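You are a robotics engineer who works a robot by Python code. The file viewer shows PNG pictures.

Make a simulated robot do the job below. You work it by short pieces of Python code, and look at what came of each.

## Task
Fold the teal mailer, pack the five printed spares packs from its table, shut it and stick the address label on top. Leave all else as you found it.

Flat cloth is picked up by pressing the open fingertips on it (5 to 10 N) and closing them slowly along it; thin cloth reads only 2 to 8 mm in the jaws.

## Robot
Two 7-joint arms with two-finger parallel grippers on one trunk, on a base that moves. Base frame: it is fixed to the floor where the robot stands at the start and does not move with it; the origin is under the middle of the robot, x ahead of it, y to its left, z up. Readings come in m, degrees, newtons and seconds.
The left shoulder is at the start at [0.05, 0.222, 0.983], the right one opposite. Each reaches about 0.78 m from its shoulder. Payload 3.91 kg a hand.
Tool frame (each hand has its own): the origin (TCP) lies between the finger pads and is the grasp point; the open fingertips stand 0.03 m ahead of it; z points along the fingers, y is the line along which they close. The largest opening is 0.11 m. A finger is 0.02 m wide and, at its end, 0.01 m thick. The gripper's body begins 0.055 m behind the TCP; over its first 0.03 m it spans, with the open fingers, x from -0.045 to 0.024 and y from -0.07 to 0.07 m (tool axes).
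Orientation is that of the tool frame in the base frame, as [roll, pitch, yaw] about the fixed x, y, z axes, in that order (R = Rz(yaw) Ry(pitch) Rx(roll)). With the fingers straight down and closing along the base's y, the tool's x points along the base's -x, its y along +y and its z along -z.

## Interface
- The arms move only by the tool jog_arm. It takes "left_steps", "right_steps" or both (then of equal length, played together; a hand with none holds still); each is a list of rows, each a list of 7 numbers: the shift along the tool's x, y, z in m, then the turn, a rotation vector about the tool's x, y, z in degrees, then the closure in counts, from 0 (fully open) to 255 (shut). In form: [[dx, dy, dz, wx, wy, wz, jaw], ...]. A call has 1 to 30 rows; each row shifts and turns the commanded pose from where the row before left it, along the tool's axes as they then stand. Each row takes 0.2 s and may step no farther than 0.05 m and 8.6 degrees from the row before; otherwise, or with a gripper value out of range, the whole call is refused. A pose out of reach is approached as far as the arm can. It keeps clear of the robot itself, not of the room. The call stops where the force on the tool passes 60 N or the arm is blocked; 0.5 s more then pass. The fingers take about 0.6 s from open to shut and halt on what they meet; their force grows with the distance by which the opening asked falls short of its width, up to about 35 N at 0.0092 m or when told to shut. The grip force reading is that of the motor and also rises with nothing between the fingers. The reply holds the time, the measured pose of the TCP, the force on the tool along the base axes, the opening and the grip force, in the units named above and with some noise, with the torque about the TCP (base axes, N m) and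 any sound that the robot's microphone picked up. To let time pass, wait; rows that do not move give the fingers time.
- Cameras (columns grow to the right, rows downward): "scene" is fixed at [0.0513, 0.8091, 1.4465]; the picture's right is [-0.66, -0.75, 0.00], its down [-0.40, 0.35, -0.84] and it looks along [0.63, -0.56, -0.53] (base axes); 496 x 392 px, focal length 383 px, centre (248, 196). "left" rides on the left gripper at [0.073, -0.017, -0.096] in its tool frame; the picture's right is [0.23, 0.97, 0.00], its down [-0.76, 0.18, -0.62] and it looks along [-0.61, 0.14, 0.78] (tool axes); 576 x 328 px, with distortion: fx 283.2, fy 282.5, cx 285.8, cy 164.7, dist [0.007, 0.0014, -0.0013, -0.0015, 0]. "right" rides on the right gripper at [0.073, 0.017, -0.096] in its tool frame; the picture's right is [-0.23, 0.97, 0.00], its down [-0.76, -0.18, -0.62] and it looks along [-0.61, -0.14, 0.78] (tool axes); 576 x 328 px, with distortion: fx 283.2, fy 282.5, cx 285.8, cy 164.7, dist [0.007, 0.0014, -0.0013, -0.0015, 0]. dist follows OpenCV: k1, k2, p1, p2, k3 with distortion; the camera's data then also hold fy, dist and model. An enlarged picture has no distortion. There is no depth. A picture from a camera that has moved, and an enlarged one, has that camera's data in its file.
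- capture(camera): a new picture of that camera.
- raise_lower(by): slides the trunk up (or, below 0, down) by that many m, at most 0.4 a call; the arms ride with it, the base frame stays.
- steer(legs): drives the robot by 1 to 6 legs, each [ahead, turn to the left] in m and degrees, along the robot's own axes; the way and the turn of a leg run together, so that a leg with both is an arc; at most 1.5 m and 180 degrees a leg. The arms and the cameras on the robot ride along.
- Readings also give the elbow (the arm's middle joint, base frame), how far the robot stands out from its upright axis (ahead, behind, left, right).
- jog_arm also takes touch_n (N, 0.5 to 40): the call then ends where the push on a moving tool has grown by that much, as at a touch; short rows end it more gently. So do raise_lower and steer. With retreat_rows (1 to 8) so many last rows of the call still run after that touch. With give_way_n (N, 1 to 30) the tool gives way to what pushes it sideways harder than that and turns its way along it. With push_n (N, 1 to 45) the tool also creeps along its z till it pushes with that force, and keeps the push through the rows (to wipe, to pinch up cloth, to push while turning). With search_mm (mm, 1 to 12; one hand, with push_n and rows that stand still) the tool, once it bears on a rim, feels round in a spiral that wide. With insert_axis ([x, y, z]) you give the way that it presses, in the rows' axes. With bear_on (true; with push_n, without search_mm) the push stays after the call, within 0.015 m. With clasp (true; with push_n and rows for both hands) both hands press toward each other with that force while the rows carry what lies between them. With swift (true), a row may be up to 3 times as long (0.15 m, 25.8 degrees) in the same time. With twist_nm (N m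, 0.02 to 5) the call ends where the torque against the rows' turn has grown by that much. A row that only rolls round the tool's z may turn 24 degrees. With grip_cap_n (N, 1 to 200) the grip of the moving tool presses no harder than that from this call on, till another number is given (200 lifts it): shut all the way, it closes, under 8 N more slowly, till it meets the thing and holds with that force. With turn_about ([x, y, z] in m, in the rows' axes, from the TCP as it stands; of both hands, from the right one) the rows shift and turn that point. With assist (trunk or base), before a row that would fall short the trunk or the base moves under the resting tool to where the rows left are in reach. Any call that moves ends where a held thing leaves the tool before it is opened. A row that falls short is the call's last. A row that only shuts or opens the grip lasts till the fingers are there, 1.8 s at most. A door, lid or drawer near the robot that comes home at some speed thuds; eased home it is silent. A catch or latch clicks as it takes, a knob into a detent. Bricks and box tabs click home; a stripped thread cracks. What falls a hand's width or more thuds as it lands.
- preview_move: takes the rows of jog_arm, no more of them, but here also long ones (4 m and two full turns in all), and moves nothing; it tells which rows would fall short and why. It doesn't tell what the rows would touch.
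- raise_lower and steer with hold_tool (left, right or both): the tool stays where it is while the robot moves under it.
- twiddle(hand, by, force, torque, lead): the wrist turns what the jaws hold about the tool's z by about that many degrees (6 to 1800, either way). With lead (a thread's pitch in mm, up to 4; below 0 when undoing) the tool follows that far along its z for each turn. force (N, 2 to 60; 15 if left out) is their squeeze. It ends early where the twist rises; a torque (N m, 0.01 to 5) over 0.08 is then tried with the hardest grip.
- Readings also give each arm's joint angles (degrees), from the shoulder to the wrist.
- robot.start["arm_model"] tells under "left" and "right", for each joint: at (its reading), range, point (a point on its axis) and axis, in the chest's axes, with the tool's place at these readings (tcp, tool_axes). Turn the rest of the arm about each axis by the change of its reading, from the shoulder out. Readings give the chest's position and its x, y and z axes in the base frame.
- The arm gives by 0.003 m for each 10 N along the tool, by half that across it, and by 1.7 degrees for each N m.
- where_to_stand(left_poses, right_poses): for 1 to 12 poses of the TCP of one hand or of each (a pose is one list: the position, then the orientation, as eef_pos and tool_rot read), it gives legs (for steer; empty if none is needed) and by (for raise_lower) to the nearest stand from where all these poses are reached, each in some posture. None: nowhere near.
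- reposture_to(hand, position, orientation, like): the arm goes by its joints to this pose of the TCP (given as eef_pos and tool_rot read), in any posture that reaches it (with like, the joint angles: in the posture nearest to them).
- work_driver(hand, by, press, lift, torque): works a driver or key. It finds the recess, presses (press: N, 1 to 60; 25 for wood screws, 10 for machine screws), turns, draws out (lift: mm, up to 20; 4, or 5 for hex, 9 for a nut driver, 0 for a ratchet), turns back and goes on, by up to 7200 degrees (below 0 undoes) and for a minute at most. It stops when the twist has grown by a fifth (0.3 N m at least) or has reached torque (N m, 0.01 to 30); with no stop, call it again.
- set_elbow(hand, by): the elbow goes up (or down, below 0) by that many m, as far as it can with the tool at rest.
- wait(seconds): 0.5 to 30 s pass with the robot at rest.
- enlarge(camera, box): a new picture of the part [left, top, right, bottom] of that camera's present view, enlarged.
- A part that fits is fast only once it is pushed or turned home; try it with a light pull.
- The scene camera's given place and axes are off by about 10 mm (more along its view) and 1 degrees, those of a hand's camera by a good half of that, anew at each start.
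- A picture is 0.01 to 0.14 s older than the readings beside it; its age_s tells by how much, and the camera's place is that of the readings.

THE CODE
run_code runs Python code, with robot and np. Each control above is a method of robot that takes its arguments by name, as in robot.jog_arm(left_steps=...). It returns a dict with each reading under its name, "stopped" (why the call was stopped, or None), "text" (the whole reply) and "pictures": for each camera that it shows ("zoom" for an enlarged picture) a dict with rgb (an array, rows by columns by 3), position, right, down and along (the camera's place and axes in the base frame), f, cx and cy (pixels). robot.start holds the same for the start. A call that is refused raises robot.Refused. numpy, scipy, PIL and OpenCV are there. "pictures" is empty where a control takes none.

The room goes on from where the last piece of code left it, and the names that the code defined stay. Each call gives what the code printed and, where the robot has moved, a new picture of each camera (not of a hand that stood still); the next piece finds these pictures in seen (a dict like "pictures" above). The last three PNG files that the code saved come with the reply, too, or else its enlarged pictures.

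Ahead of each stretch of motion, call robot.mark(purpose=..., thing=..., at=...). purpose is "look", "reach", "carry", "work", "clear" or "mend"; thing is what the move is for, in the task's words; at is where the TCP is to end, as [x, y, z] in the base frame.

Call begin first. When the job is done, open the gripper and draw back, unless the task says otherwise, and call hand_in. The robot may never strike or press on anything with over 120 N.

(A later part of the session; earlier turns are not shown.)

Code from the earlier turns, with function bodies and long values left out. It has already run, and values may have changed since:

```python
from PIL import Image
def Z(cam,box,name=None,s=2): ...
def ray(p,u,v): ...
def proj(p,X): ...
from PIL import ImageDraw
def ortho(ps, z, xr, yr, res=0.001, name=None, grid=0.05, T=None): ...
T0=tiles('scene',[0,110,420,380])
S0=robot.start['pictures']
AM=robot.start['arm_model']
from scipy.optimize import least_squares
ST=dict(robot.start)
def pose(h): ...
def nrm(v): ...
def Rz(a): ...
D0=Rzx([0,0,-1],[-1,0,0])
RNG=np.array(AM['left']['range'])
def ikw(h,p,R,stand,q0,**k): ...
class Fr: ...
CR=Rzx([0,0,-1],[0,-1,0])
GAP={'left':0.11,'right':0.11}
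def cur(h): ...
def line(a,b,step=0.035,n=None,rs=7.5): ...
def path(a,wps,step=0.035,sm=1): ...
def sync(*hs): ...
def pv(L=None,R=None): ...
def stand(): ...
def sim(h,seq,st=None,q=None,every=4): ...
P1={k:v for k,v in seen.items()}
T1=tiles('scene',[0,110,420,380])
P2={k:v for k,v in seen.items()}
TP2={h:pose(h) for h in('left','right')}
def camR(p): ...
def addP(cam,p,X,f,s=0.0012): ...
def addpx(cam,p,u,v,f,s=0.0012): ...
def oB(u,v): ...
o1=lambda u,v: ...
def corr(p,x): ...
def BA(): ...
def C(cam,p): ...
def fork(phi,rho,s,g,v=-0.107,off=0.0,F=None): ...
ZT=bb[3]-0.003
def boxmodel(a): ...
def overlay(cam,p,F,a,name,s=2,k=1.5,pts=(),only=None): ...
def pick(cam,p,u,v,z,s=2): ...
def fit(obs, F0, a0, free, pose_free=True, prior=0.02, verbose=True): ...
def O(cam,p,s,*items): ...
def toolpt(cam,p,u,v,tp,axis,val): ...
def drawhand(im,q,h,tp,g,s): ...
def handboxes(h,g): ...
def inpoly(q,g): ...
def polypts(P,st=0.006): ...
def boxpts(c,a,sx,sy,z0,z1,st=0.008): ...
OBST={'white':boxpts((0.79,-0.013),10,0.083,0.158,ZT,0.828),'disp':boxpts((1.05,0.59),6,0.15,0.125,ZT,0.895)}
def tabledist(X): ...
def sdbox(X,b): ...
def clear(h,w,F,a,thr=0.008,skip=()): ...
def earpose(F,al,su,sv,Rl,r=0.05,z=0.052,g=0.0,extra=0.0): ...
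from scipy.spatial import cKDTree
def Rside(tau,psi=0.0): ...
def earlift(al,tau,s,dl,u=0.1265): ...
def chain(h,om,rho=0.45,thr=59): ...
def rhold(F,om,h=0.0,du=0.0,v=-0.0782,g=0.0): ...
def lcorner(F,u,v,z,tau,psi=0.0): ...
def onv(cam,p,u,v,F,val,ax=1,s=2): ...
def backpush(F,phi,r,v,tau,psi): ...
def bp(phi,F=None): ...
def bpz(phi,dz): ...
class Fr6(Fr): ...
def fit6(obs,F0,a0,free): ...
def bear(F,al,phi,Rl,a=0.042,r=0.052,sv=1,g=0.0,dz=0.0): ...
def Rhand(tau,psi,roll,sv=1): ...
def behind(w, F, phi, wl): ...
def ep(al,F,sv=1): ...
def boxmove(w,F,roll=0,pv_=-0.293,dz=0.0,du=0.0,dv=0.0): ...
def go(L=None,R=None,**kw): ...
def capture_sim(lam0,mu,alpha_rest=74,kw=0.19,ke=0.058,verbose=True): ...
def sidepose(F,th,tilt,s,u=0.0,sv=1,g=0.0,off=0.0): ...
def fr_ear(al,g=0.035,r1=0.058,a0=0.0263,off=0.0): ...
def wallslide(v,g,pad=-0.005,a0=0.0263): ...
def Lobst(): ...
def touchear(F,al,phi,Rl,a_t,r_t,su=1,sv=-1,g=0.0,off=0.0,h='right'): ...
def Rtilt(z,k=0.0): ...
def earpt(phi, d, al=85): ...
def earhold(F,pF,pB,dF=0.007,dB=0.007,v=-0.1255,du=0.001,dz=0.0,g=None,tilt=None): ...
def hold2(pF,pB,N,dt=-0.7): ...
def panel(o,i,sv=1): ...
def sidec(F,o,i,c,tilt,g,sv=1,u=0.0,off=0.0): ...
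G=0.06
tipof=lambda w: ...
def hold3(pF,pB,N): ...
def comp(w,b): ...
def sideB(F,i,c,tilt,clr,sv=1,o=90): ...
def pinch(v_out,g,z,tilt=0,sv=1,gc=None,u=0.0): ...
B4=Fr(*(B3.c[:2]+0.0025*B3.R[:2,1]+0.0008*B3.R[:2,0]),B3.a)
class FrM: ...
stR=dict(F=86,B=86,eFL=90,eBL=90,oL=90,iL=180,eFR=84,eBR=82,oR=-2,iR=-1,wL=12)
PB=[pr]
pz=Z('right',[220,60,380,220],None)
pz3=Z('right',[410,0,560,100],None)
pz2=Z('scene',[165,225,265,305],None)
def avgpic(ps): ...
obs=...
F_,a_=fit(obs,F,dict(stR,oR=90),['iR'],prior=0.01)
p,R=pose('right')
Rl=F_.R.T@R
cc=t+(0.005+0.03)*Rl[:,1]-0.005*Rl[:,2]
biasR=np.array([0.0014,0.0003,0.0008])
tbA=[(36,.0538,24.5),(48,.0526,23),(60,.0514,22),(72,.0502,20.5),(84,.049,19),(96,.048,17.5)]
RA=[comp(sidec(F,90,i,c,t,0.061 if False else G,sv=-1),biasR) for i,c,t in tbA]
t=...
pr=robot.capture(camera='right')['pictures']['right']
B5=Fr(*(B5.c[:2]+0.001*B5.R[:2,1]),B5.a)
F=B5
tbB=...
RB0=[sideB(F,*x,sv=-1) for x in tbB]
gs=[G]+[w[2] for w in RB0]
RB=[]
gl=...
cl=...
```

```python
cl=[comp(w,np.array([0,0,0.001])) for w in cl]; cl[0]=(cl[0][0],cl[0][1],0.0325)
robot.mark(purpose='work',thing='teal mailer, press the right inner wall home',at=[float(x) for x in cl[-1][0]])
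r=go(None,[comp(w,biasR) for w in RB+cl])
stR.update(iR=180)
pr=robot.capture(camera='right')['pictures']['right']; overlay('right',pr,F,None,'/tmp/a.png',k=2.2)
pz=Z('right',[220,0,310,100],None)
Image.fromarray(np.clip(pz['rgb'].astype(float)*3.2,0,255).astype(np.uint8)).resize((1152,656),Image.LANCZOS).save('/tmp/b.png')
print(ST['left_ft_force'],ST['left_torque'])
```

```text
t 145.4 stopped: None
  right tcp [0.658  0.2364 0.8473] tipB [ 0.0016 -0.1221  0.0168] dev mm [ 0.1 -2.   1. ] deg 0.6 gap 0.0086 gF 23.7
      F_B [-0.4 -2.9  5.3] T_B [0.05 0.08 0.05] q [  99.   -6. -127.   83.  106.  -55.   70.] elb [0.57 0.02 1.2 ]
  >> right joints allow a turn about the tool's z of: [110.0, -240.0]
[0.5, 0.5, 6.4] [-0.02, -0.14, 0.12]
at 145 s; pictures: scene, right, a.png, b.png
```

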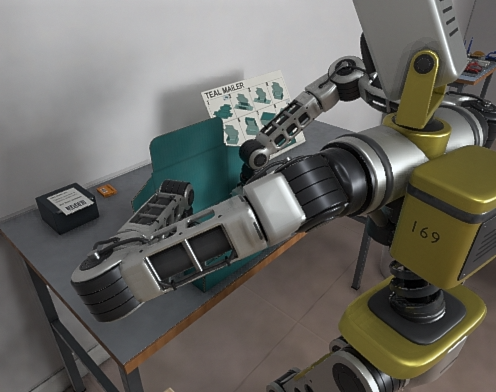

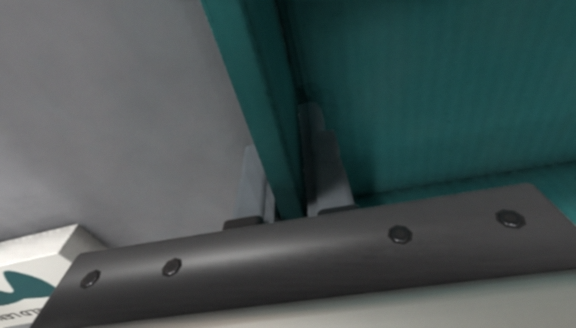

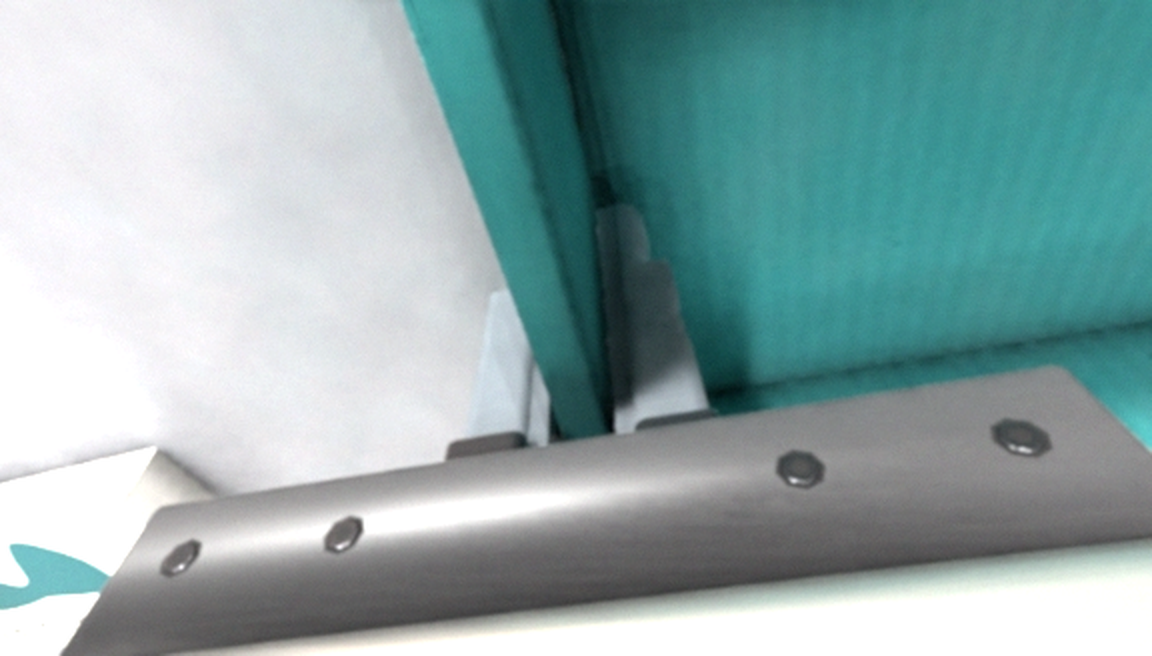

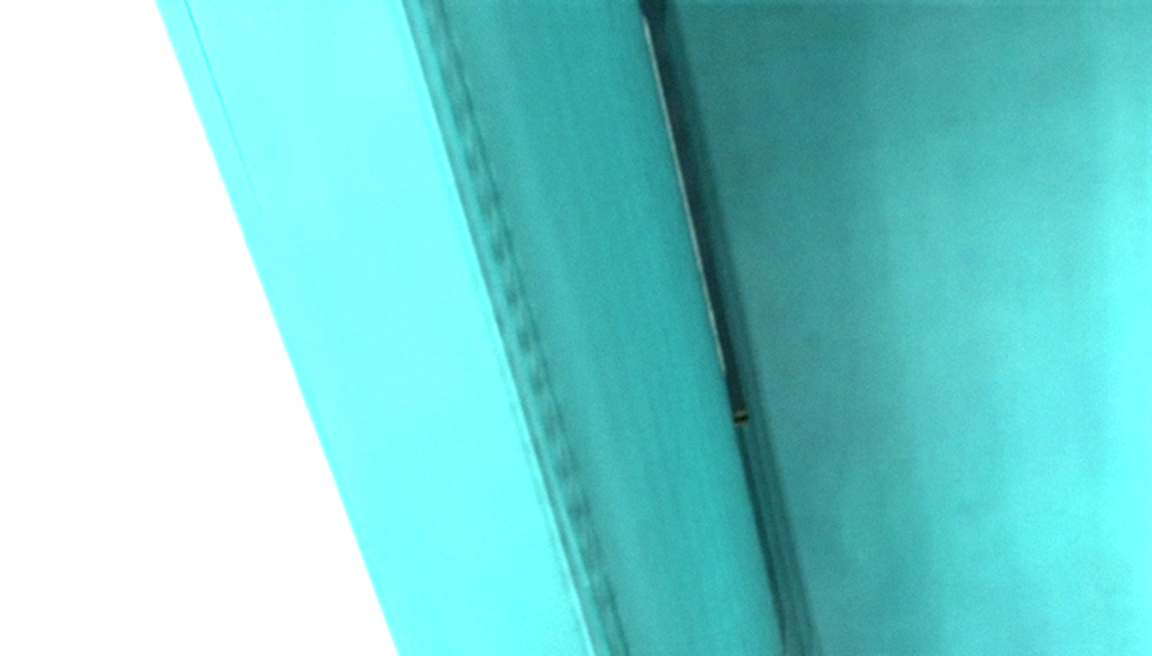

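```python
PB.append(pr)
c_=cur('right'); stroke=[(c_[0]-[0,0,d],c_[1],c_[2]) for d in (0.003,0.007,0.011,0.015,0.015)]
robot.mark(purpose='work',thing='teal mailer, press the right tabs down into their slots',at=[float(x) for x in c_[0]-[0,0,0.009]])
r=go(None,stroke,grip_cap_n=15)
print(r.get('heard'),ST['left_ft_force'],ST['left_torque'])
pz=Z('right',[220,0,310,100],None)
Image.fromarray(np.clip(pz['rgb'].astype(float)*3.2,0,255).astype(np.uint8)).resize((1152,656),Image.LANCZOS).save('/tmp/b.png')
```

```text
t 146.6 stopped: None
  right tcp [0.6586 0.2382 0.8361] tipB [ 0.0025 -0.1203  0.0056] dev mm [ 0.7 -0.2  4.8] deg 0.6 gap 0.0093 gF 14.3
      F_B [-0.7 -3.1 16.2] T_B [-0.07 -0.13  0.07] q [  96.   -5. -125.   82.  102.  -56.   70.] elb [0.57 0.01 1.18]
  >> right joints allow a turn about the tool's z of: [110.0, -240.0] | heard: click, click
click, click [1.9, 0.0, 5.5] [0.02, -0.13, 0.16]
at 147 s; pictures: scene, right, b.png
```

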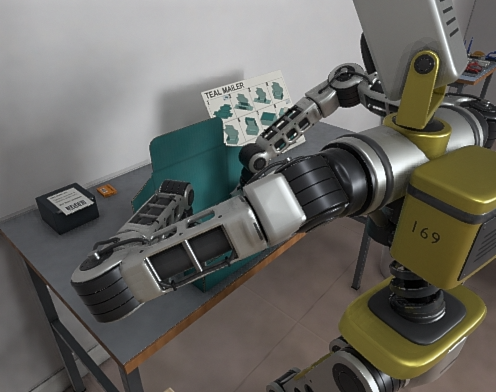

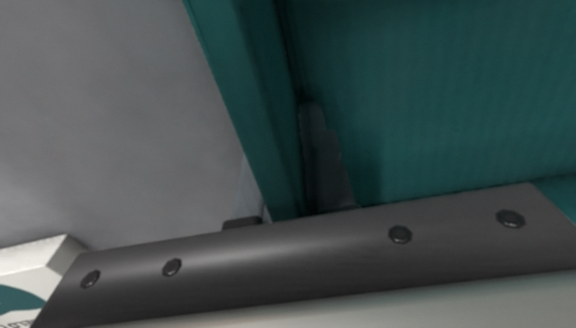

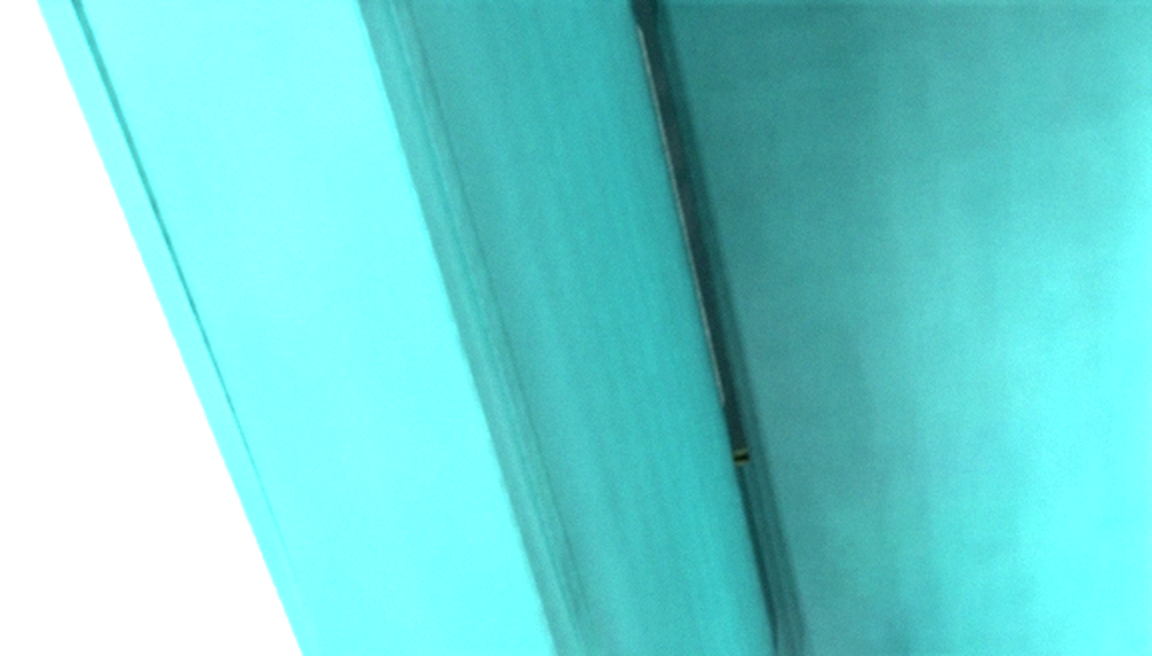

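```python
def cub(c):
    x,y,yaw,L,W,H=c[:6]; z0=c[6] if len(c)>6 else 0.0   # L along the pack's local y, W along local x
    V=np.array([[sx*W/2,sy*L/2,z] for z in (0,H) for sx,sy in((-1,-1),(1,-1),(1,1),(-1,1))])
    return V@Rz(yaw).T+[x,y,ZT+z0]
EDG=[(0,1),(1,2),(2,3),(3,0),(4,5),(5,6),(6,7),(7,4),(0,4),(1,5),(2,6),(3,7)]
def ovc(cam,p,cs,name=None,s=2,k=1.0,lab=True):
    q=C(cam,p); im=Image.fromarray(np.clip(p['rgb'].astype(float)*k,0,255).astype(np.uint8)); im=im.resize((im.width*s,im.height*s),Image.LANCZOS); d=ImageDraw.Draw(im)
    for c in cs:
        V=cub(c)
        for i,j in EDG:
            X=np.linspace(V[i],V[j],20); X=X[((X-q['position'])@q['along'])>0.03]
            if len(X)>1: d.line([tuple(x) for x in proj(q,X)*s],fill=(255,0,0),width=1)
        if lab:
            for i in range(8):
                if (V[i]-q['position'])@q['along']>0.03: d.text(tuple(proj(q,V[i])*s+3),str(i),fill=(255,0,255))
    if name: im.save(name)
    return im
PK=dict(white=[0.79,-0.013,10,0.158,0.083,0.026],blue=[0.69,-0.085,27,0.1,0.07,0.013],yellow=[0.73,-0.32,0,0.11,0.045,0.02],orange=[1.11,0.452,0,0.055,0.042,0.013],pink=[1.143,0.165,0,0.07,0.04,0.013])
ims=[ovc('right',p,[PK['white'],PK['blue']],s=1) for p in PB[:4]]
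M=Image.new('RGB',(1152,656))
for k,im in enumerate(ims): M.paste(im,((k%2)*576,(k//2)*328))
M.save('/tmp/a.png')
for nm in ('T0','T1','HL2','HR2','TP2','P1','P2','S0'):
    x=globals()[nm]; print(nm,type(x),len(x) if hasattr(x,'__len__') else '', list(x.keys())[:8] if isinstance(x,dict) else '')
```

```text
T0 <class 'list'> 30 
T1 <class 'list'> 30 
HL2 <class 'list'> 6 
HR2 <class 'list'> 6 
TP2 <class 'dict'> 2 ['left', 'right']
P1 <class 'dict'> 3 ['scene', 'right', 'left']
P2 <class 'dict'> 3 ['scene', 'right', 'left']
S0 <class 'dict'> 3 ['scene', 'right', 'left']
at 147 s; pictures: a.png
```

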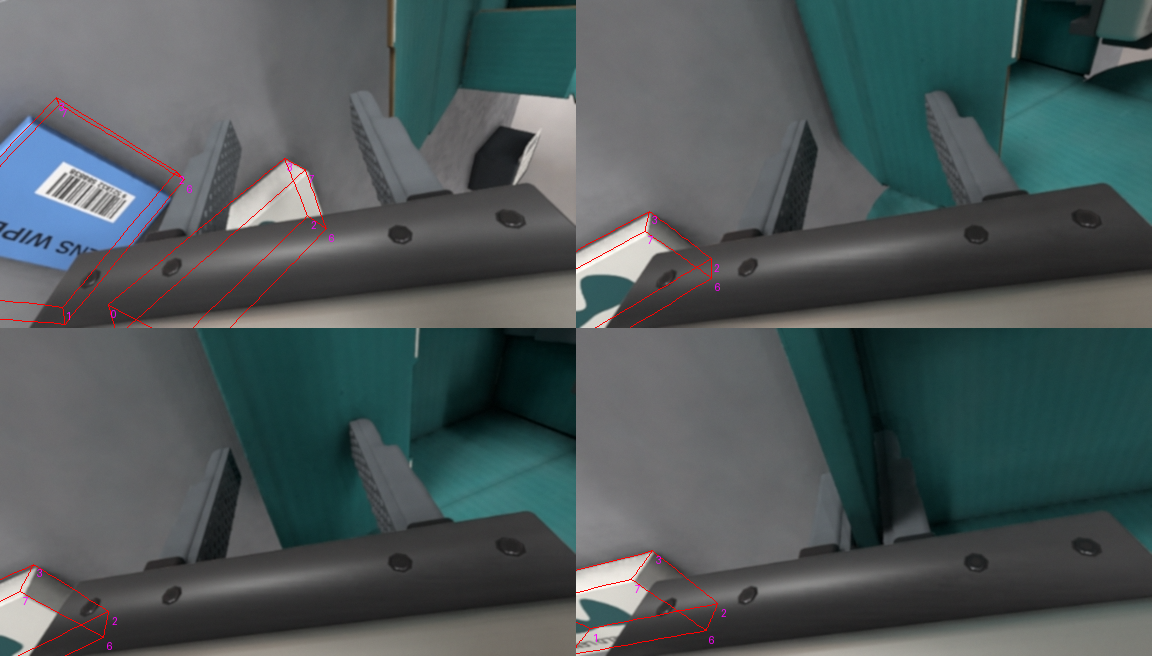

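```python
im0=ortho(C('scene',T0),ZT+0.013,(0.55,1.25),(-0.5,0.75),res=0.00125); im1=ortho(C('scene',T1),ZT+0.013,(0.55,1.25),(-0.5,0.75),res=0.00125)
im0.save('/tmp/a.png'); im1.save('/tmp/b.png')
ims=[ovc('right',p,[PK['white'],PK['blue'],PK['yellow']],s=1) for p in (S0['right'],P1['right'],P2['right'],TP2['right'] if isinstance(TP2['right'],dict) else P2['right'])]
M=Image.new('RGB',(1152,656))
for k,im in enumerate(ims): M.paste(im,((k%2)*576,(k//2)*328))
M.save('/tmp/c.png')
```

```text
at 147 s; pictures: a.png, b.png, c.png
```

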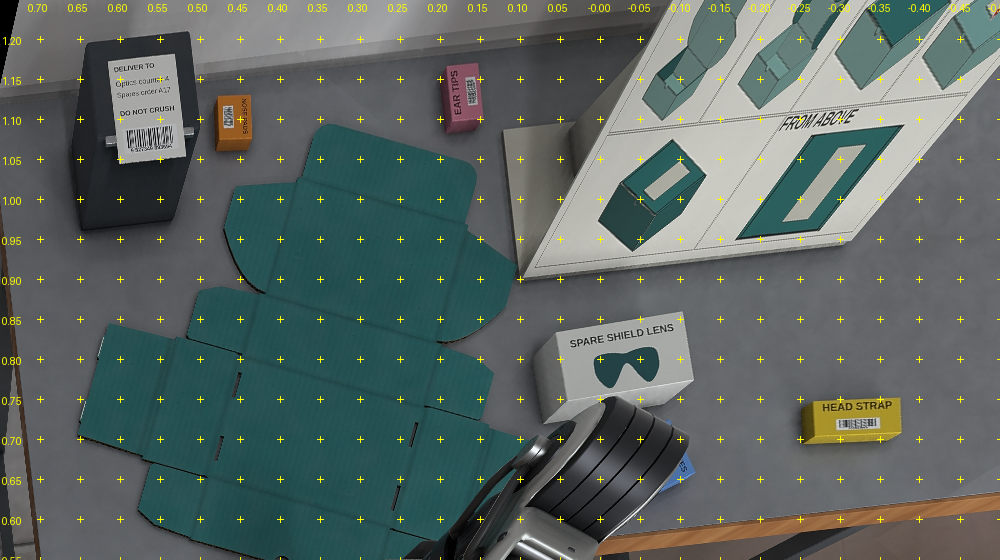

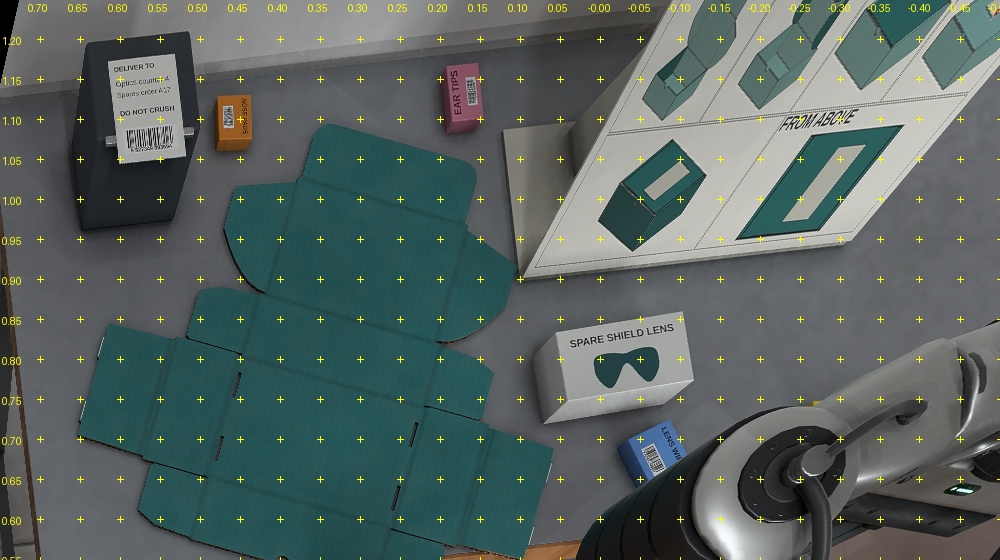

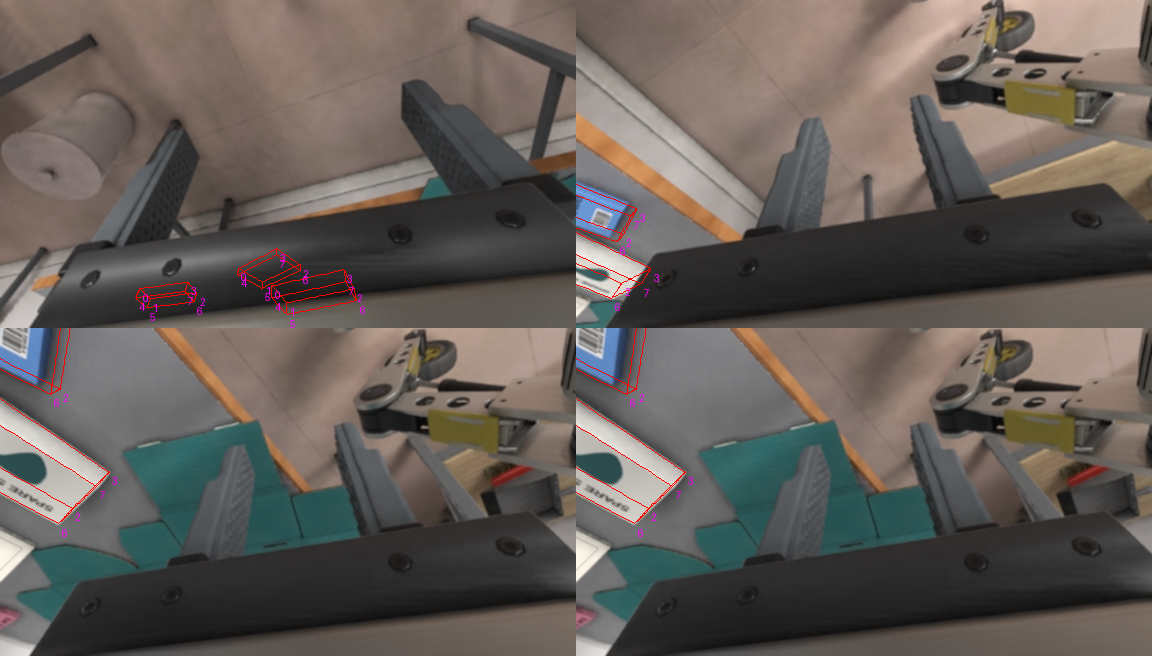

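```python
def crop(T,c,half=0.075,res=0.0004,z=0.013):
    return ortho(C('scene',T),ZT+z,(c[0]-half,c[0]+half),(c[1]-half,c[1]+half),res=res,grid=0)
CRP={'blue0':(T0,(0.68,-0.075)),'blue1':(T1,(0.68,-0.075)),'yellow':(T0,(0.725,-0.315)),'orange':(T1,(1.1,0.455)),'pink':(T1,(1.13,0.17))}
M=Image.new('RGB',(1125,750))
for k,(nm,(T,c)) in enumerate(CRP.items()):
    im=crop(T,c); im=Image.fromarray(np.clip(np.array(im).astype(float)*1.5,0,255).astype(np.uint8)); M.paste(im,((k%3)*375,(k//3)*375)); print(nm,im.size)
d=ImageDraw.Draw(M)
for x in range(0,1125,50): d.line([x,0,x,6],fill=(255,255,0)); d.text((x+2,6),str(x),fill=(255,255,0))
for y in range(0,750,50): d.line([0,y,6,y],fill=(255,255,0)); d.text((8,y-4),str(y),fill=(255,255,0))
M.save('/tmp/a.png')
```

```text
blue0 (375, 375)
blue1 (375, 375)
yellow (376, 375)
orange (376, 375)
pink (375, 375)
at 147 s; pictures: a.png
```

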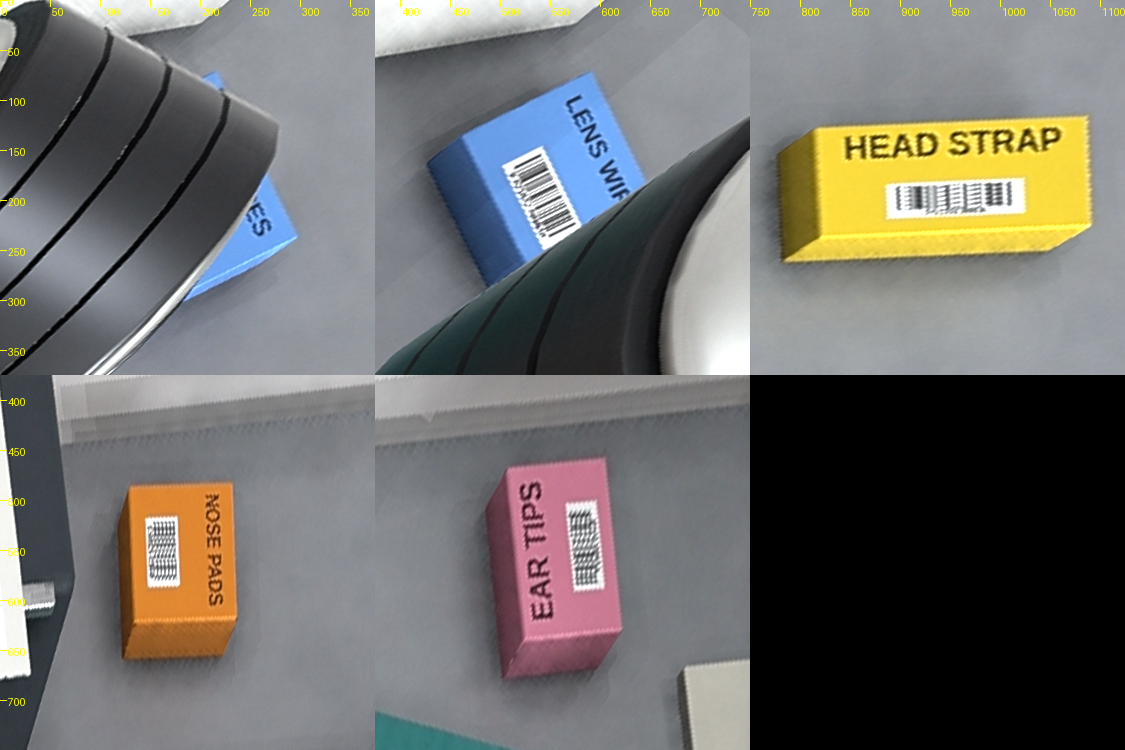

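```python
oS=C('scene',T1[0])['position']
def cray(nm,px,py,half=0.075,res=0.0004,z=0.013):
    k=list(CRP).index(nm); c=CRP[nm][1]; px-=(k%3)*375; py-=(k//3)*375
    X=np.array([c[0]+half-(py-0.5)*res,c[1]+half-(px-0.5)*res,ZT+z]); return oS,nrm(X-oS)
def fitcub(rays,c0,free=(0,1,2,3,4,5),verbose=True):
    c0=np.array(c0,float); free=list(free)
    def res(x):
        c=c0.copy(); c[free]=x; V=cub(c); r=[]
        for (o,d),i in rays:
            if isinstance(i,tuple): A,B=V[i[0]],V[i[1]]; n=nrm(np.cross(d,B-A)); r.append((A-o)@n)
            else: e1=nrm(np.cross(d,[0.3,0.2,1])); e2=np.cross(d,e1); r+=[(V[i]-o)@e1,(V[i]-o)@e2]
        return np.array(r)*1000
    o=least_squares(res,c0[free],x_scale=np.array([.01,.01,5,.01,.01,.01,.01])[free]); c=c0.copy(); c[free]=o.x
    if verbose: print(np.round(c,4),'res',np.round(o.fun,1))
    return [float(x) for x in c]
RY={}
RY['yellow']=[(cray('yellow',x,y),i) for x,y,i in((815,128,6),(1087,116,5),(1091,226,4),(820,238,7),(778,152,2),(783,262,3),(1050,251,0))]
RY['orange']=[(cray('orange',x,y),i) for x,y,i in((130,486,6),(233,483,5),(237,617,4),(134,620,7),(118,525,2),(122,659,3),(224,656,0))]
RY['pink']=[(cray('pink',x,y),i) for x,y,i in((507,467,6),(605,458,5),(622,628,4),(523,638,7),(485,510,2),(502,679,3),(598,669,0))]
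RY['blue']=[(cray('blue1',x,y),i) for x,y,i in((464,133,6),(591,72,5),(427,164,2))]+[(cray('blue0',296,237),4)]
for k in RY: print(k); PK[k]=fitcub(RY[k],PK[k])
ovc('right',PB[0],[PK['blue'],PK['white']],'/tmp/a.png')
```

```text
yellow
[ 0.7336 -0.3281  2.4395  0.1093  0.0446  0.0091] res [-0.  -0.1 -0.1  0.   0.3  0.1  0.1  0.1  0.1  0.1 -0.2 -0.1 -0.2 -0.2]
orange
[1.1105 0.4548 1.7163 0.0415 0.0543 0.0095] res [-0.  -0.1  0.  -0.1  0.1  0.1  0.   0.1  0.   0.1 -0.  -0.1 -0.2 -0.1]
pink
[1.1416 0.166  5.6587 0.0396 0.0691 0.0097] res [ 0.2  0.1  0.1 -0.   0.2  0.2  0.5  0.1 -0.3 -0.  -0.5 -0.2 -0.2 -0.1]
blue
[ 0.6824 -0.0787 25.9049  0.0564  0.0735  0.0117] res [ 0.2  0.1  0.   0.  -0.3 -0.1  0.  -0. ]
at 147 s; pictures: a.png
```

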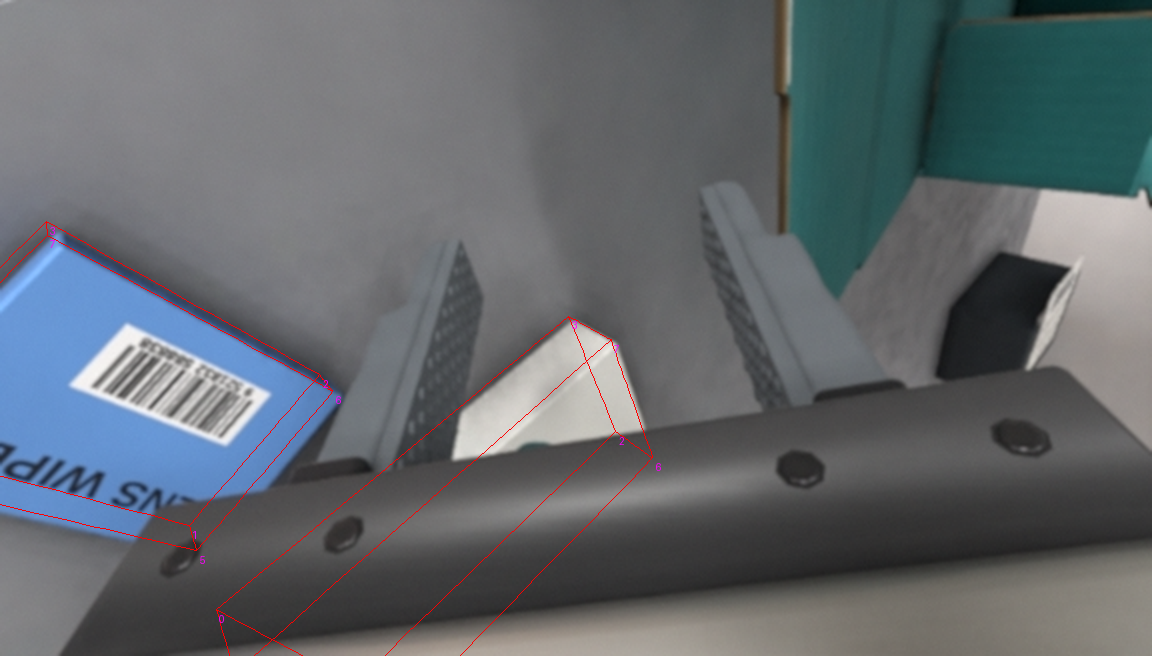

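```python
PK['blue'][0]+=0.002; PK['blue'][1]+=0.0015
print(RNG if not isinstance(RNG,dict) else {k:np.round(v) for k,v in RNG.items()})
print(stand())
pz=Z('scene',[300,140,496,392],None)
q=C('scene',pz); im=Image.fromarray(pz['rgb']).resize((992,784),Image.LANCZOS); d=ImageDraw.Draw(im)
bx,by,bh=ST['robot x, y, heading']
for z in (0.6,0.7,0.8,0.9,1.0):
    for a_,l_ in ((0,0),(0.1,0),(0.15,0)):
        X=np.array([bx,by,z])+Rz(bh)@np.array([a_,l_,0]); u,v=proj(q,X)*2; d.ellipse([u-2,v-2,u+2,v+2],fill=(255,0,0)); d.text((u+3,v),'%.2f/%.1f'%(a_,z),fill=(255,255,255))
im.save('/tmp/a.png')
```

```text
[[ -66.  170.]
 [ -23.  147.]
 [-147.  147.]
 [   2.  144.]
 [-164.  164.]
 [-115.  115.]
 [-172.  172.]]
(0.2506, 0.2278, np.float64(-6.505327042415276), 1.1621)
at 147 s; pictures: a.png
```

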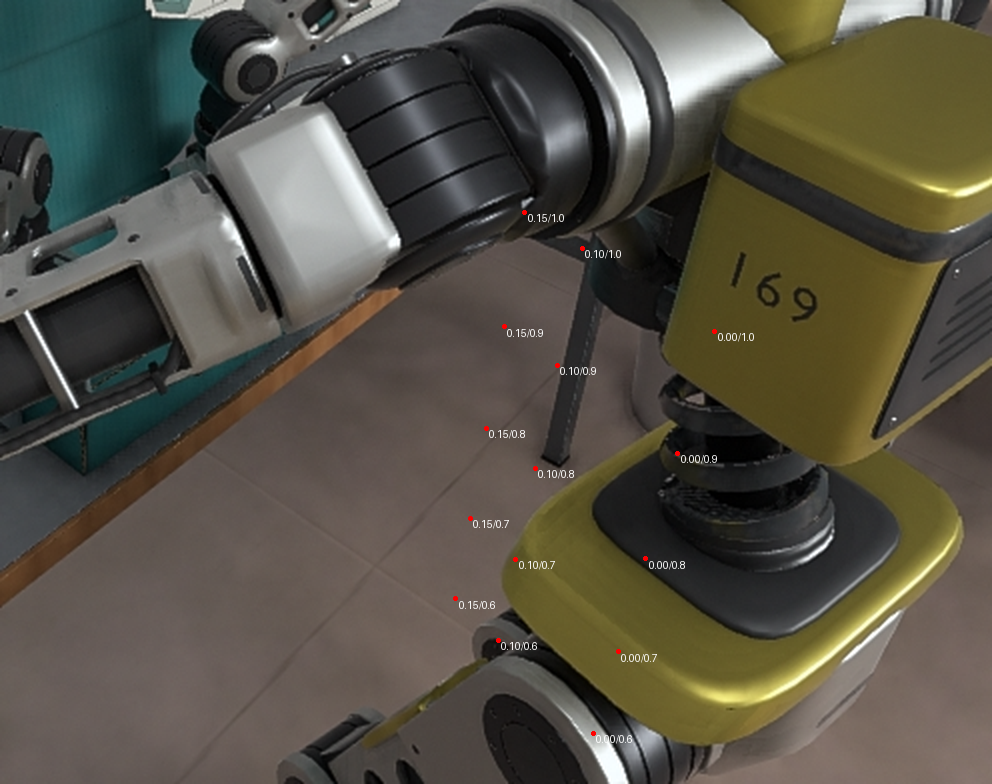

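```python
def inrob(X): return Rz(-bh)@(X-np.array([bx,by,0]))
for z in (0.70,0.75,0.78,0.80,0.83,0.86):
    out=[]
    for uv in ((503,575),(735,722),(963,525),(600,445),(620,690),(860,610)):
        o,d=ray(q,uv[0]/2,uv[1]/2); out.append(np.round(inrob(o+d*(z-o[2])/d[2])[:2],3))
    print(z,*out)
for z in (0.78,0.8,0.83,0.86):
    out=[]
    for uv in ((593,510),(775,637),(898,520),(745,520)):
        o,d=ray(q,uv[0]/2,uv[1]/2); out.append(np.round(inrob(o+d*(z-o[2])/d[2])[:2],3))
    print(z,*out)
```

```text
0.7 [0.095 0.019] [-0.082 -0.022] [-0.08  -0.326] [ 0.145 -0.152] [-0.021  0.024] [-0.079 -0.18 ]
0.75 [0.07  0.055] [-0.095  0.016] [-0.094 -0.268] [ 0.117 -0.105] [-0.038  0.059] [-0.092 -0.131]
0.78 [0.055 0.076] [-0.103  0.039] [-0.101 -0.233] [ 0.1   -0.077] [-0.049  0.08 ] [-0.1   -0.102]
0.8 [0.045 0.09 ] [-0.108  0.054] [-0.107 -0.209] [ 0.089 -0.058] [-0.055  0.094] [-0.106 -0.082]
0.83 [0.03  0.112] [-0.116  0.077] [-0.115 -0.174] [ 0.072 -0.03 ] [-0.066  0.115] [-0.114 -0.053]
0.86 [0.016 0.133] [-0.124  0.1  ] [-0.122 -0.139] [ 0.055 -0.002] [-0.076  0.136] [-0.121 -0.024]
0.78 [ 0.059 -0.021] [-0.081 -0.035] [-0.072 -0.198] [-0.009 -0.105]
0.8 [ 0.049 -0.004] [-0.086 -0.018] [-0.078 -0.176] [-0.017 -0.086]
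0.83 [0.034 0.022] [-0.095  0.008] [-0.088 -0.142] [-0.029 -0.056]
0.86 [0.019 0.047] [-0.104  0.035] [-0.097 -0.109] [-0.041 -0.027]
at 147 s; pictures: none, as the robot has not moved
```

```python
for nm,uv,ys in (('hipL',(530,722),(0.1,0.13,0.16)),('thighL front',(365,745),(0.08,0.11,0.14)),('thighL top',(500,660),(0.08,0.11,0.14)),('kneeR?',(300,770),(-0.1,-0.13,0.1)),('hipR',(495,640),(-0.03,-0.08,-0.13))):
    o,d=ray(q,uv[0]/2,uv[1]/2); o2=inrob(o); d2=Rz(-bh)@d
    print(nm,[np.round(o2+d2*(y-o2[1])/d2[1],3) for y in ys])
print(AM['left'].keys() if isinstance(AM['left'],dict) else AM['left'])
q_,e,pts=ikw('left',*pose('left'),stand(),ST['left_joint angles']); print(np.round(pts,3))
```

```text
hipL [array([-0.006,  0.1  ,  0.709]), array([-0.024,  0.13 ,  0.758]), array([-0.042,  0.16 ,  0.808])]
thighL front [array([0.158, 0.08 , 0.448]), array([0.13 , 0.11 , 0.512]), array([0.103, 0.14 , 0.576])]
thighL top [array([0.041, 0.08 , 0.706]), array([0.02 , 0.11 , 0.754]), array([0.   , 0.14 , 0.801])]
kneeR? [array([ 0.439, -0.1  , -0.145]), array([ 0.471, -0.13 , -0.218]), array([0.219, 0.1  , 0.344])]
hipR [array([ 0.124, -0.03 ,  0.55 ]), array([ 0.158, -0.08 ,  0.473]), array([ 0.193, -0.13 ,  0.396])]
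dict_keys(['at', 'range', 'point', 'axis', 'slides', 'tcp', 'tool_axes'])
[[0.318 0.379 1.162]
 [0.325 0.443 1.162]
 [0.357 0.521 1.133]
 [0.448 0.695 1.06 ]
 [0.517 0.633 1.044]
 [0.634 0.476 1.026]
 [0.634 0.476 0.971]]
at 147 s; pictures: none, as the robot has not moved
```

```python
stB=dict(F=86.5,B=86.5,eFL=90,eBL=90,eFR=90,eBR=90,oL=90,iL=180,oR=90,iR=180,wL=12)
def cubpts(c,step=0.01):
    V=cub(c); out=[]
    for f in ((4,5,6,7),(0,1,5,4),(1,2,6,5),(2,3,7,6),(3,0,4,7)):
        A,B,D=V[f[0]],V[f[1]],V[f[3]]; n=max(2,int(np.linalg.norm(B-A)/step)+1); m=max(2,int(np.linalg.norm(D-A)/step)+1)
        out+=[A+(B-A)*s+(D-A)*t for s in np.linspace(0,1,n) for t in np.linspace(0,1,m)]
    return np.array(out)
for k in PK: OBST[k]=cubpts(PK[k],0.006)
OBST['Lhand']=Lobst()
W0=Fr(0,0,0)
def grasp(c,z,g,yawadd=0,dl=0.0,dw=0.0,Rl=None):
    Fp=Fr(c[0],c[1],c[2]); return Fp.tip([dw,dl,z],Rz(yawadd)@CR if Rl is None else Rl,g)
c_=cur('right'); print(tipof(c_))
wtip=lambda w:np.round(w[0]+0.03*w[1][:,2]-[0,0,ZT],3)
preW=grasp(PK['white'],0.055,0.108)
up0=[F.tip([0.002,-0.1205,0.005],D0,0.018),F.tip([0.002,-0.1205,0.008],D0,0.028)]
Rw=[F.tip([0.0,-0.1215,0.095],D0,0.028),F.tip([0.0,-0.16,0.122],Rz(12)@D0,0.03),F.tip([0.03,-0.27,0.12],Rz(50)@D0,0.07),(preW[0]+[-0.012,0.015,0.03],Rz(-10)@preW[1],0.105),preW]
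Rs=up0+path(up0[-1],Rw)
for w in Rs: print(wtip(w),round(w[2],3),clear('right',w,F,stB,thr=0.015))
sim('right',Rs); pv(None,Rs)
```

```text
[ 0.001 -0.12   0.001]
[0.658 0.238 0.005] 0.018 ['tip+/base 2.0', 'tip-/base 6.3', 'tip+/eFR 7.0', 'fin+/eFR 7.0', 'blk+/eFR 8.7', 'tip-/eFR 8.0', 'fin-/eFR 8.0', 'blk-/eFR 9.6', 'rail/eFR 10.4', 'tip+/eBR 7.0', 'fin+/eBR 7.0', 'blk+/eBR 7.9', 'tip-/eBR 8.0', 'fin-/eBR 8.0', 'blk-/eBR 8.8', 'rail/eBR 8.7', 'motor/eBR 9.1', 'tip+/oR 9.5', 'fin+/oR 9.5', 'blk+/oR 9.5', 'tip-/oR 5.5', 'fin-/oR 5.5', 'blk-/oR 5.5', 'rail/oR 3.0', 'motor/oR 6.0', 'tip+/iR 3.5', 'fin+/iR 3.5', 'blk+/iR 3.5', 'tip-/iR 11.5', 'fin-/iR 11.5', 'blk-/iR 11.5', 'rail/iR 3.0', 'motor/iR 6.0', 'tip+/table 5.0', 'tip-/table 5.0']
[0.658 0.238 0.008] 0.028 ['tip+/base 5.0', 'tip-/base 12.1', 'tip+/eFR 12.0', 'fin+/eFR 12.0', 'blk+/eFR 14.4', 'tip-/eFR 13.0', 'fin-/eFR 13.0', 'rail/eFR 13.1', 'tip+/eBR 12.0', 'fin+/eBR 12.0', 'blk+/eBR 13.6', 'tip-/eBR 13.0', 'fin-/eBR 13.0', 'blk-/eBR 14.5', 'rail/eBR 11.4', 'motor/eBR 12.1', 'tip+/oR 14.5', 'fin+/oR 14.5', 'blk+/oR 14.5', 'tip-/oR 10.5', 'fin-/oR 10.5', 'blk-/oR 10.5', 'rail/oR 6.0', 'motor/oR 9.0', 'tip+/iR 8.5', 'fin+/iR 8.5', 'blk+/iR 8.5', 'rail/iR 6.0', 'motor/iR 9.0', 'tip+/table 8.0', 'tip-/table 8.0']
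[0.658 0.237 0.037] 0.028 ['tip+/eFR 11.7', 'fin+/eFR 11.7', 'tip-/eFR 13.3', 'fin-/eFR 13.3', 'tip+/eBR 11.7', 'fin+/eBR 11.7', 'tip-/eBR 13.3', 'fin-/eBR 13.3', 'tip+/oR 14.2', 'fin+/oR 14.2', 'tip-/oR 10.8', 'fin-/oR 10.8', 'tip+/iR 8.2', 'fin+/iR 8.2']
[0.657 0.237 0.066] 0.028 ['tip+/eFR 11.3', 'tip-/eFR 13.7', 'tip+/eBR 11.3', 'tip-/eBR 13.7', 'tip+/oR 13.8', 'tip-/oR 11.2', 'fin-/oR 13.8', 'tip+/iR 7.8', 'fin+/iR 11.1']
[0.657 0.232 0.091] 0.028 ['tip+/oR 10.0', 'tip+/iR 5.4']
[0.658 0.218 0.108] 0.029 []
[0.661 0.199 0.119] 0.03 []
[0.666 0.181 0.122] 0.037 []
[0.673 0.163 0.121] 0.043 []
[0.68  0.145 0.121] 0.05 []
[0.686 0.127 0.121] 0.057 []
[0.693 0.109 0.12 ] 0.063 []
[0.701 0.091 0.118] 0.07 []
[0.715 0.073 0.113] 0.077 []
[0.731 0.056 0.106] 0.084 []
[0.746 0.038 0.099] 0.091 []
[0.762 0.02  0.092] 0.098 []
[0.776 0.005 0.083] 0.105 []
[ 0.784 -0.006  0.07 ] 0.106 []
[ 0.79  -0.013  0.055] 0.108 []
   0 e=0.000 [  96.   -5. -125.   81.  103.  -57.   69.] elb [0.57 0.01 1.18] d=0.47
   4 e=0.000 [ 106.   -0. -118.   88.  109.  -64.   67.] elb [ 0.56 -0.01  1.23] d=0.45
   8 e=0.000 [ 108.   13. -116.   94.  108.  -68.   37.] elb [ 0.55 -0.08  1.24] d=0.43
   12 e=0.000 [ 106.   22. -116.   92.  105.  -70.    2.] elb [ 0.54 -0.13  1.23] d=0.44
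   16 e=0.000 [  99.   25. -115.   75.  104.  -72.  -44.] elb [ 0.54 -0.14  1.2 ] d=0.49
   19 e=0.000 [  93.   23. -114.   62.  104.  -71.  -71.] elb [ 0.54 -0.13  1.17] d=0.52
20 rows: every row is in reach
at 147 s; pictures: scene
```

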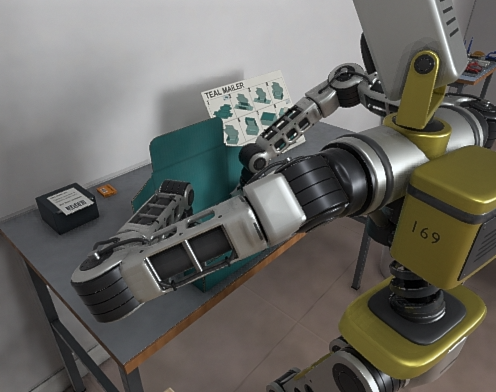

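```python
up0=[F.tip([0.002,-0.1205,0.0055],D0,GAP['right']),F.tip([0.002,-0.1205,0.006],D0,0.02),F.tip([0.002,-0.1205,0.014],D0,0.028)]
Rw[0]=F.tip([0.0,-0.121,0.104],D0,0.028); Rw[1]=F.tip([0.0,-0.162,0.124],Rz(12)@D0,0.034)
Rs=up0+path(up0[-1],Rw)
robot.mark(purpose='reach',thing='white spares pack (spare shield lens)',at=[float(x) for x in grasp(PK['white'],0.008,0)[0]])
r=go(None,Rs,grip_cap_n=18)
pr=robot.capture(camera='right')['pictures']['right']; PB.append(pr); ovc('right',pr,[PK['white'],PK['blue']],'/tmp/a.png')
```

```text
t 151.5 stopped: None
  right tcp [ 0.7879 -0.0131  0.8843] tipB [ 0.1099 -0.3815  0.0538] dev mm [-2.1 -0.1 -1.2] deg 0.7 gap 0.1054 gF 0.0
      F_B [-0.5  0.7  0.3] T_B [-0.01 -0.04  0.01] q [  92.   24. -114.   64.  102.  -70.  -69.] elb [ 0.54 -0.14  1.17]
  >> right joints allow a turn about the tool's z of: [250.0, -100.0]
at 151 s; pictures: scene, right, a.png
```

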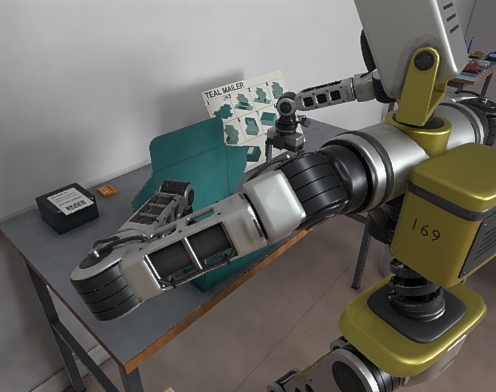

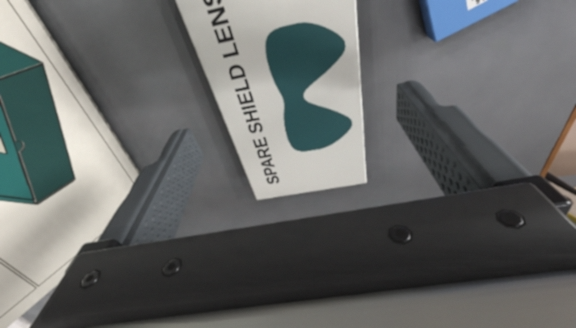

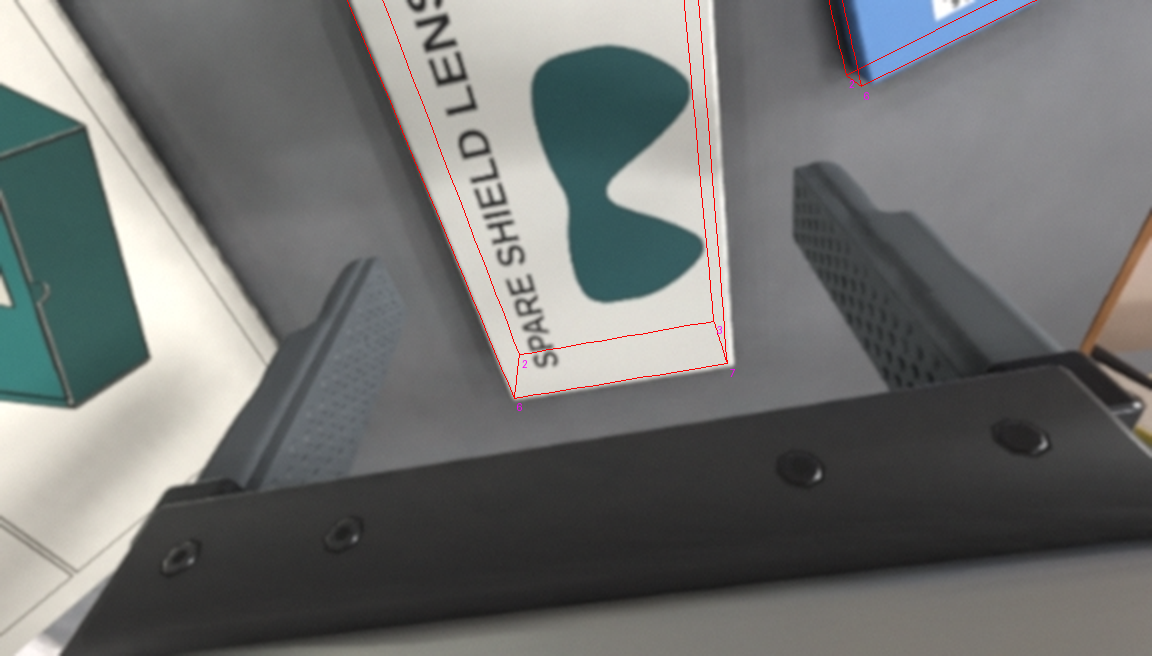

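```python
gW=grasp(PK['white'],0.0085,0.108,dw=0.0005)
Rs=line(cur('right'),gW,n=3)+[(gW[0],gW[1],g) for g in (0.09,0.07,0.07)]
r=go(None,Rs)
```

```text
t 153.9 stopped: None
  right tcp [ 0.7892 -0.0135  0.8397] tipB [ 0.1111 -0.3819  0.0092] dev mm [-1.3 -0.6  0.7] deg 0.7 gap 0.0836 gF 15.8
      F_B [ 0.3 -0.8  0.8] T_B [-0.04 -0.05 -0.02] q [  87.   22. -115.   59.  101.  -66.  -71.] elb [ 0.55 -0.13  1.14]
  >> right joints allow a turn about the tool's z of: [250.0, -100.0]
at 154 s; pictures: scene, right
```

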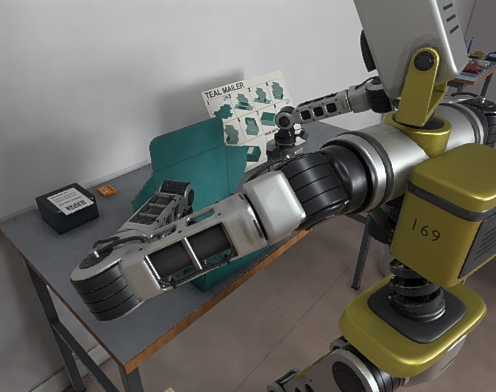

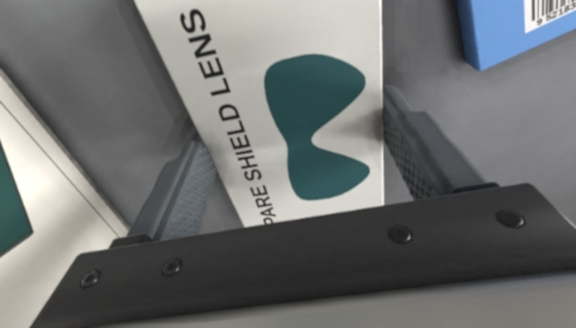

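```python
PB.append(seen['right'])
def heldclear(w,hold,F,a,thr=0.012,skip=()):
    # hold: pack points in tool frame
    X=hold@w[1].T+w[0]; T=cKDTree(X); out=[]
    S={k:polypts(P)@F.R.T+F.c for k,P in boxmodel(a).items()}
    for k,Y in list(S.items())+list(OBST.items()):
        if k in skip: continue
        d=T.query(Y)[0].min()-(0.0015 if k in S else 0)
        if d<thr: out.append('pack/%s %.0f'%(k,d*1000))
    return out
def inhand(c,w):
    P=np.vstack([cubpts(c,0.005),cubpts(c[:5]+[1e-4]+c[6:],0.005)]); return (P-w[0])@w[1]
hold=inhand(PK['white'],gW); del OBST['white']
gh=0.07
Rw=[(gW[0]+[-0.004,0.002,0.035],gW[1],gh,0.02),F.tip([0.035,-0.33,0.105],Rz(2)@CR,gh),F.tip([-0.002,-0.25,0.118],CR,gh),F.tip([0.0,-0.06,0.118],CR,gh)+(0.045,),F.tip([0.003,-0.027,0.112],CR,gh)+(0.02,)]
Rs=path('right',Rw)
for w in Rs: print(tipof(w),clear('right',(w[0],w[1],0.084),F,stB,thr=0.015),heldclear(w,hold,F,stB,0.018))
robot.mark(purpose='carry',thing='white spares pack (spare shield lens)',at=[float(x) for x in F.tip([0.004,-0.008,0.0115],CR)[0]])
r=go(None,Rs)
pr=robot.capture(camera='right')['pictures']['right']; overlay('right',pr,F,stB,'/tmp/a.png',k=1.2)
```

```text
[ 0.11  -0.38   0.026] [] []
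[ 0.104 -0.377  0.043] [] []
[ 0.09  -0.367  0.059] [] []
[ 0.072 -0.355  0.074] [] []
[ 0.053 -0.342  0.09 ] [] []
[ 0.036 -0.326  0.102] [] []
[ 0.023 -0.303  0.109] [] []
[ 0.01  -0.277  0.114] [] []
[ 0.001 -0.247  0.117] [] []
[-0.002 -0.212  0.118] [] []
[-0.001 -0.174  0.118] [] []
[-0.001 -0.136  0.118] [] []
[-0.    -0.098  0.118] [] []
[ 0.    -0.065  0.117] [] []
[ 0.002 -0.044  0.115] [] []
[ 0.003 -0.027  0.112] [] ['pack/Lhand 11']
t 157.5 stopped: None
  right tcp [0.6487 0.3313 0.9404] tipB [ 0.0004 -0.0265  0.1099] dev mm [-2.8  0.2 -2.1] deg 0.3 gap 0.0835 gF 15.9
      F_B [-1.4 -0.9  0.3] T_B [-0.02  0.02 -0.01] q [  99.  -15. -107.   71.  105.  -74.  -18.] elb [0.56 0.06 1.2 ]
  >> right joints allow a turn about the tool's z of: [190.0, -150.0]
at 157 s; pictures: scene, right, a.png
```

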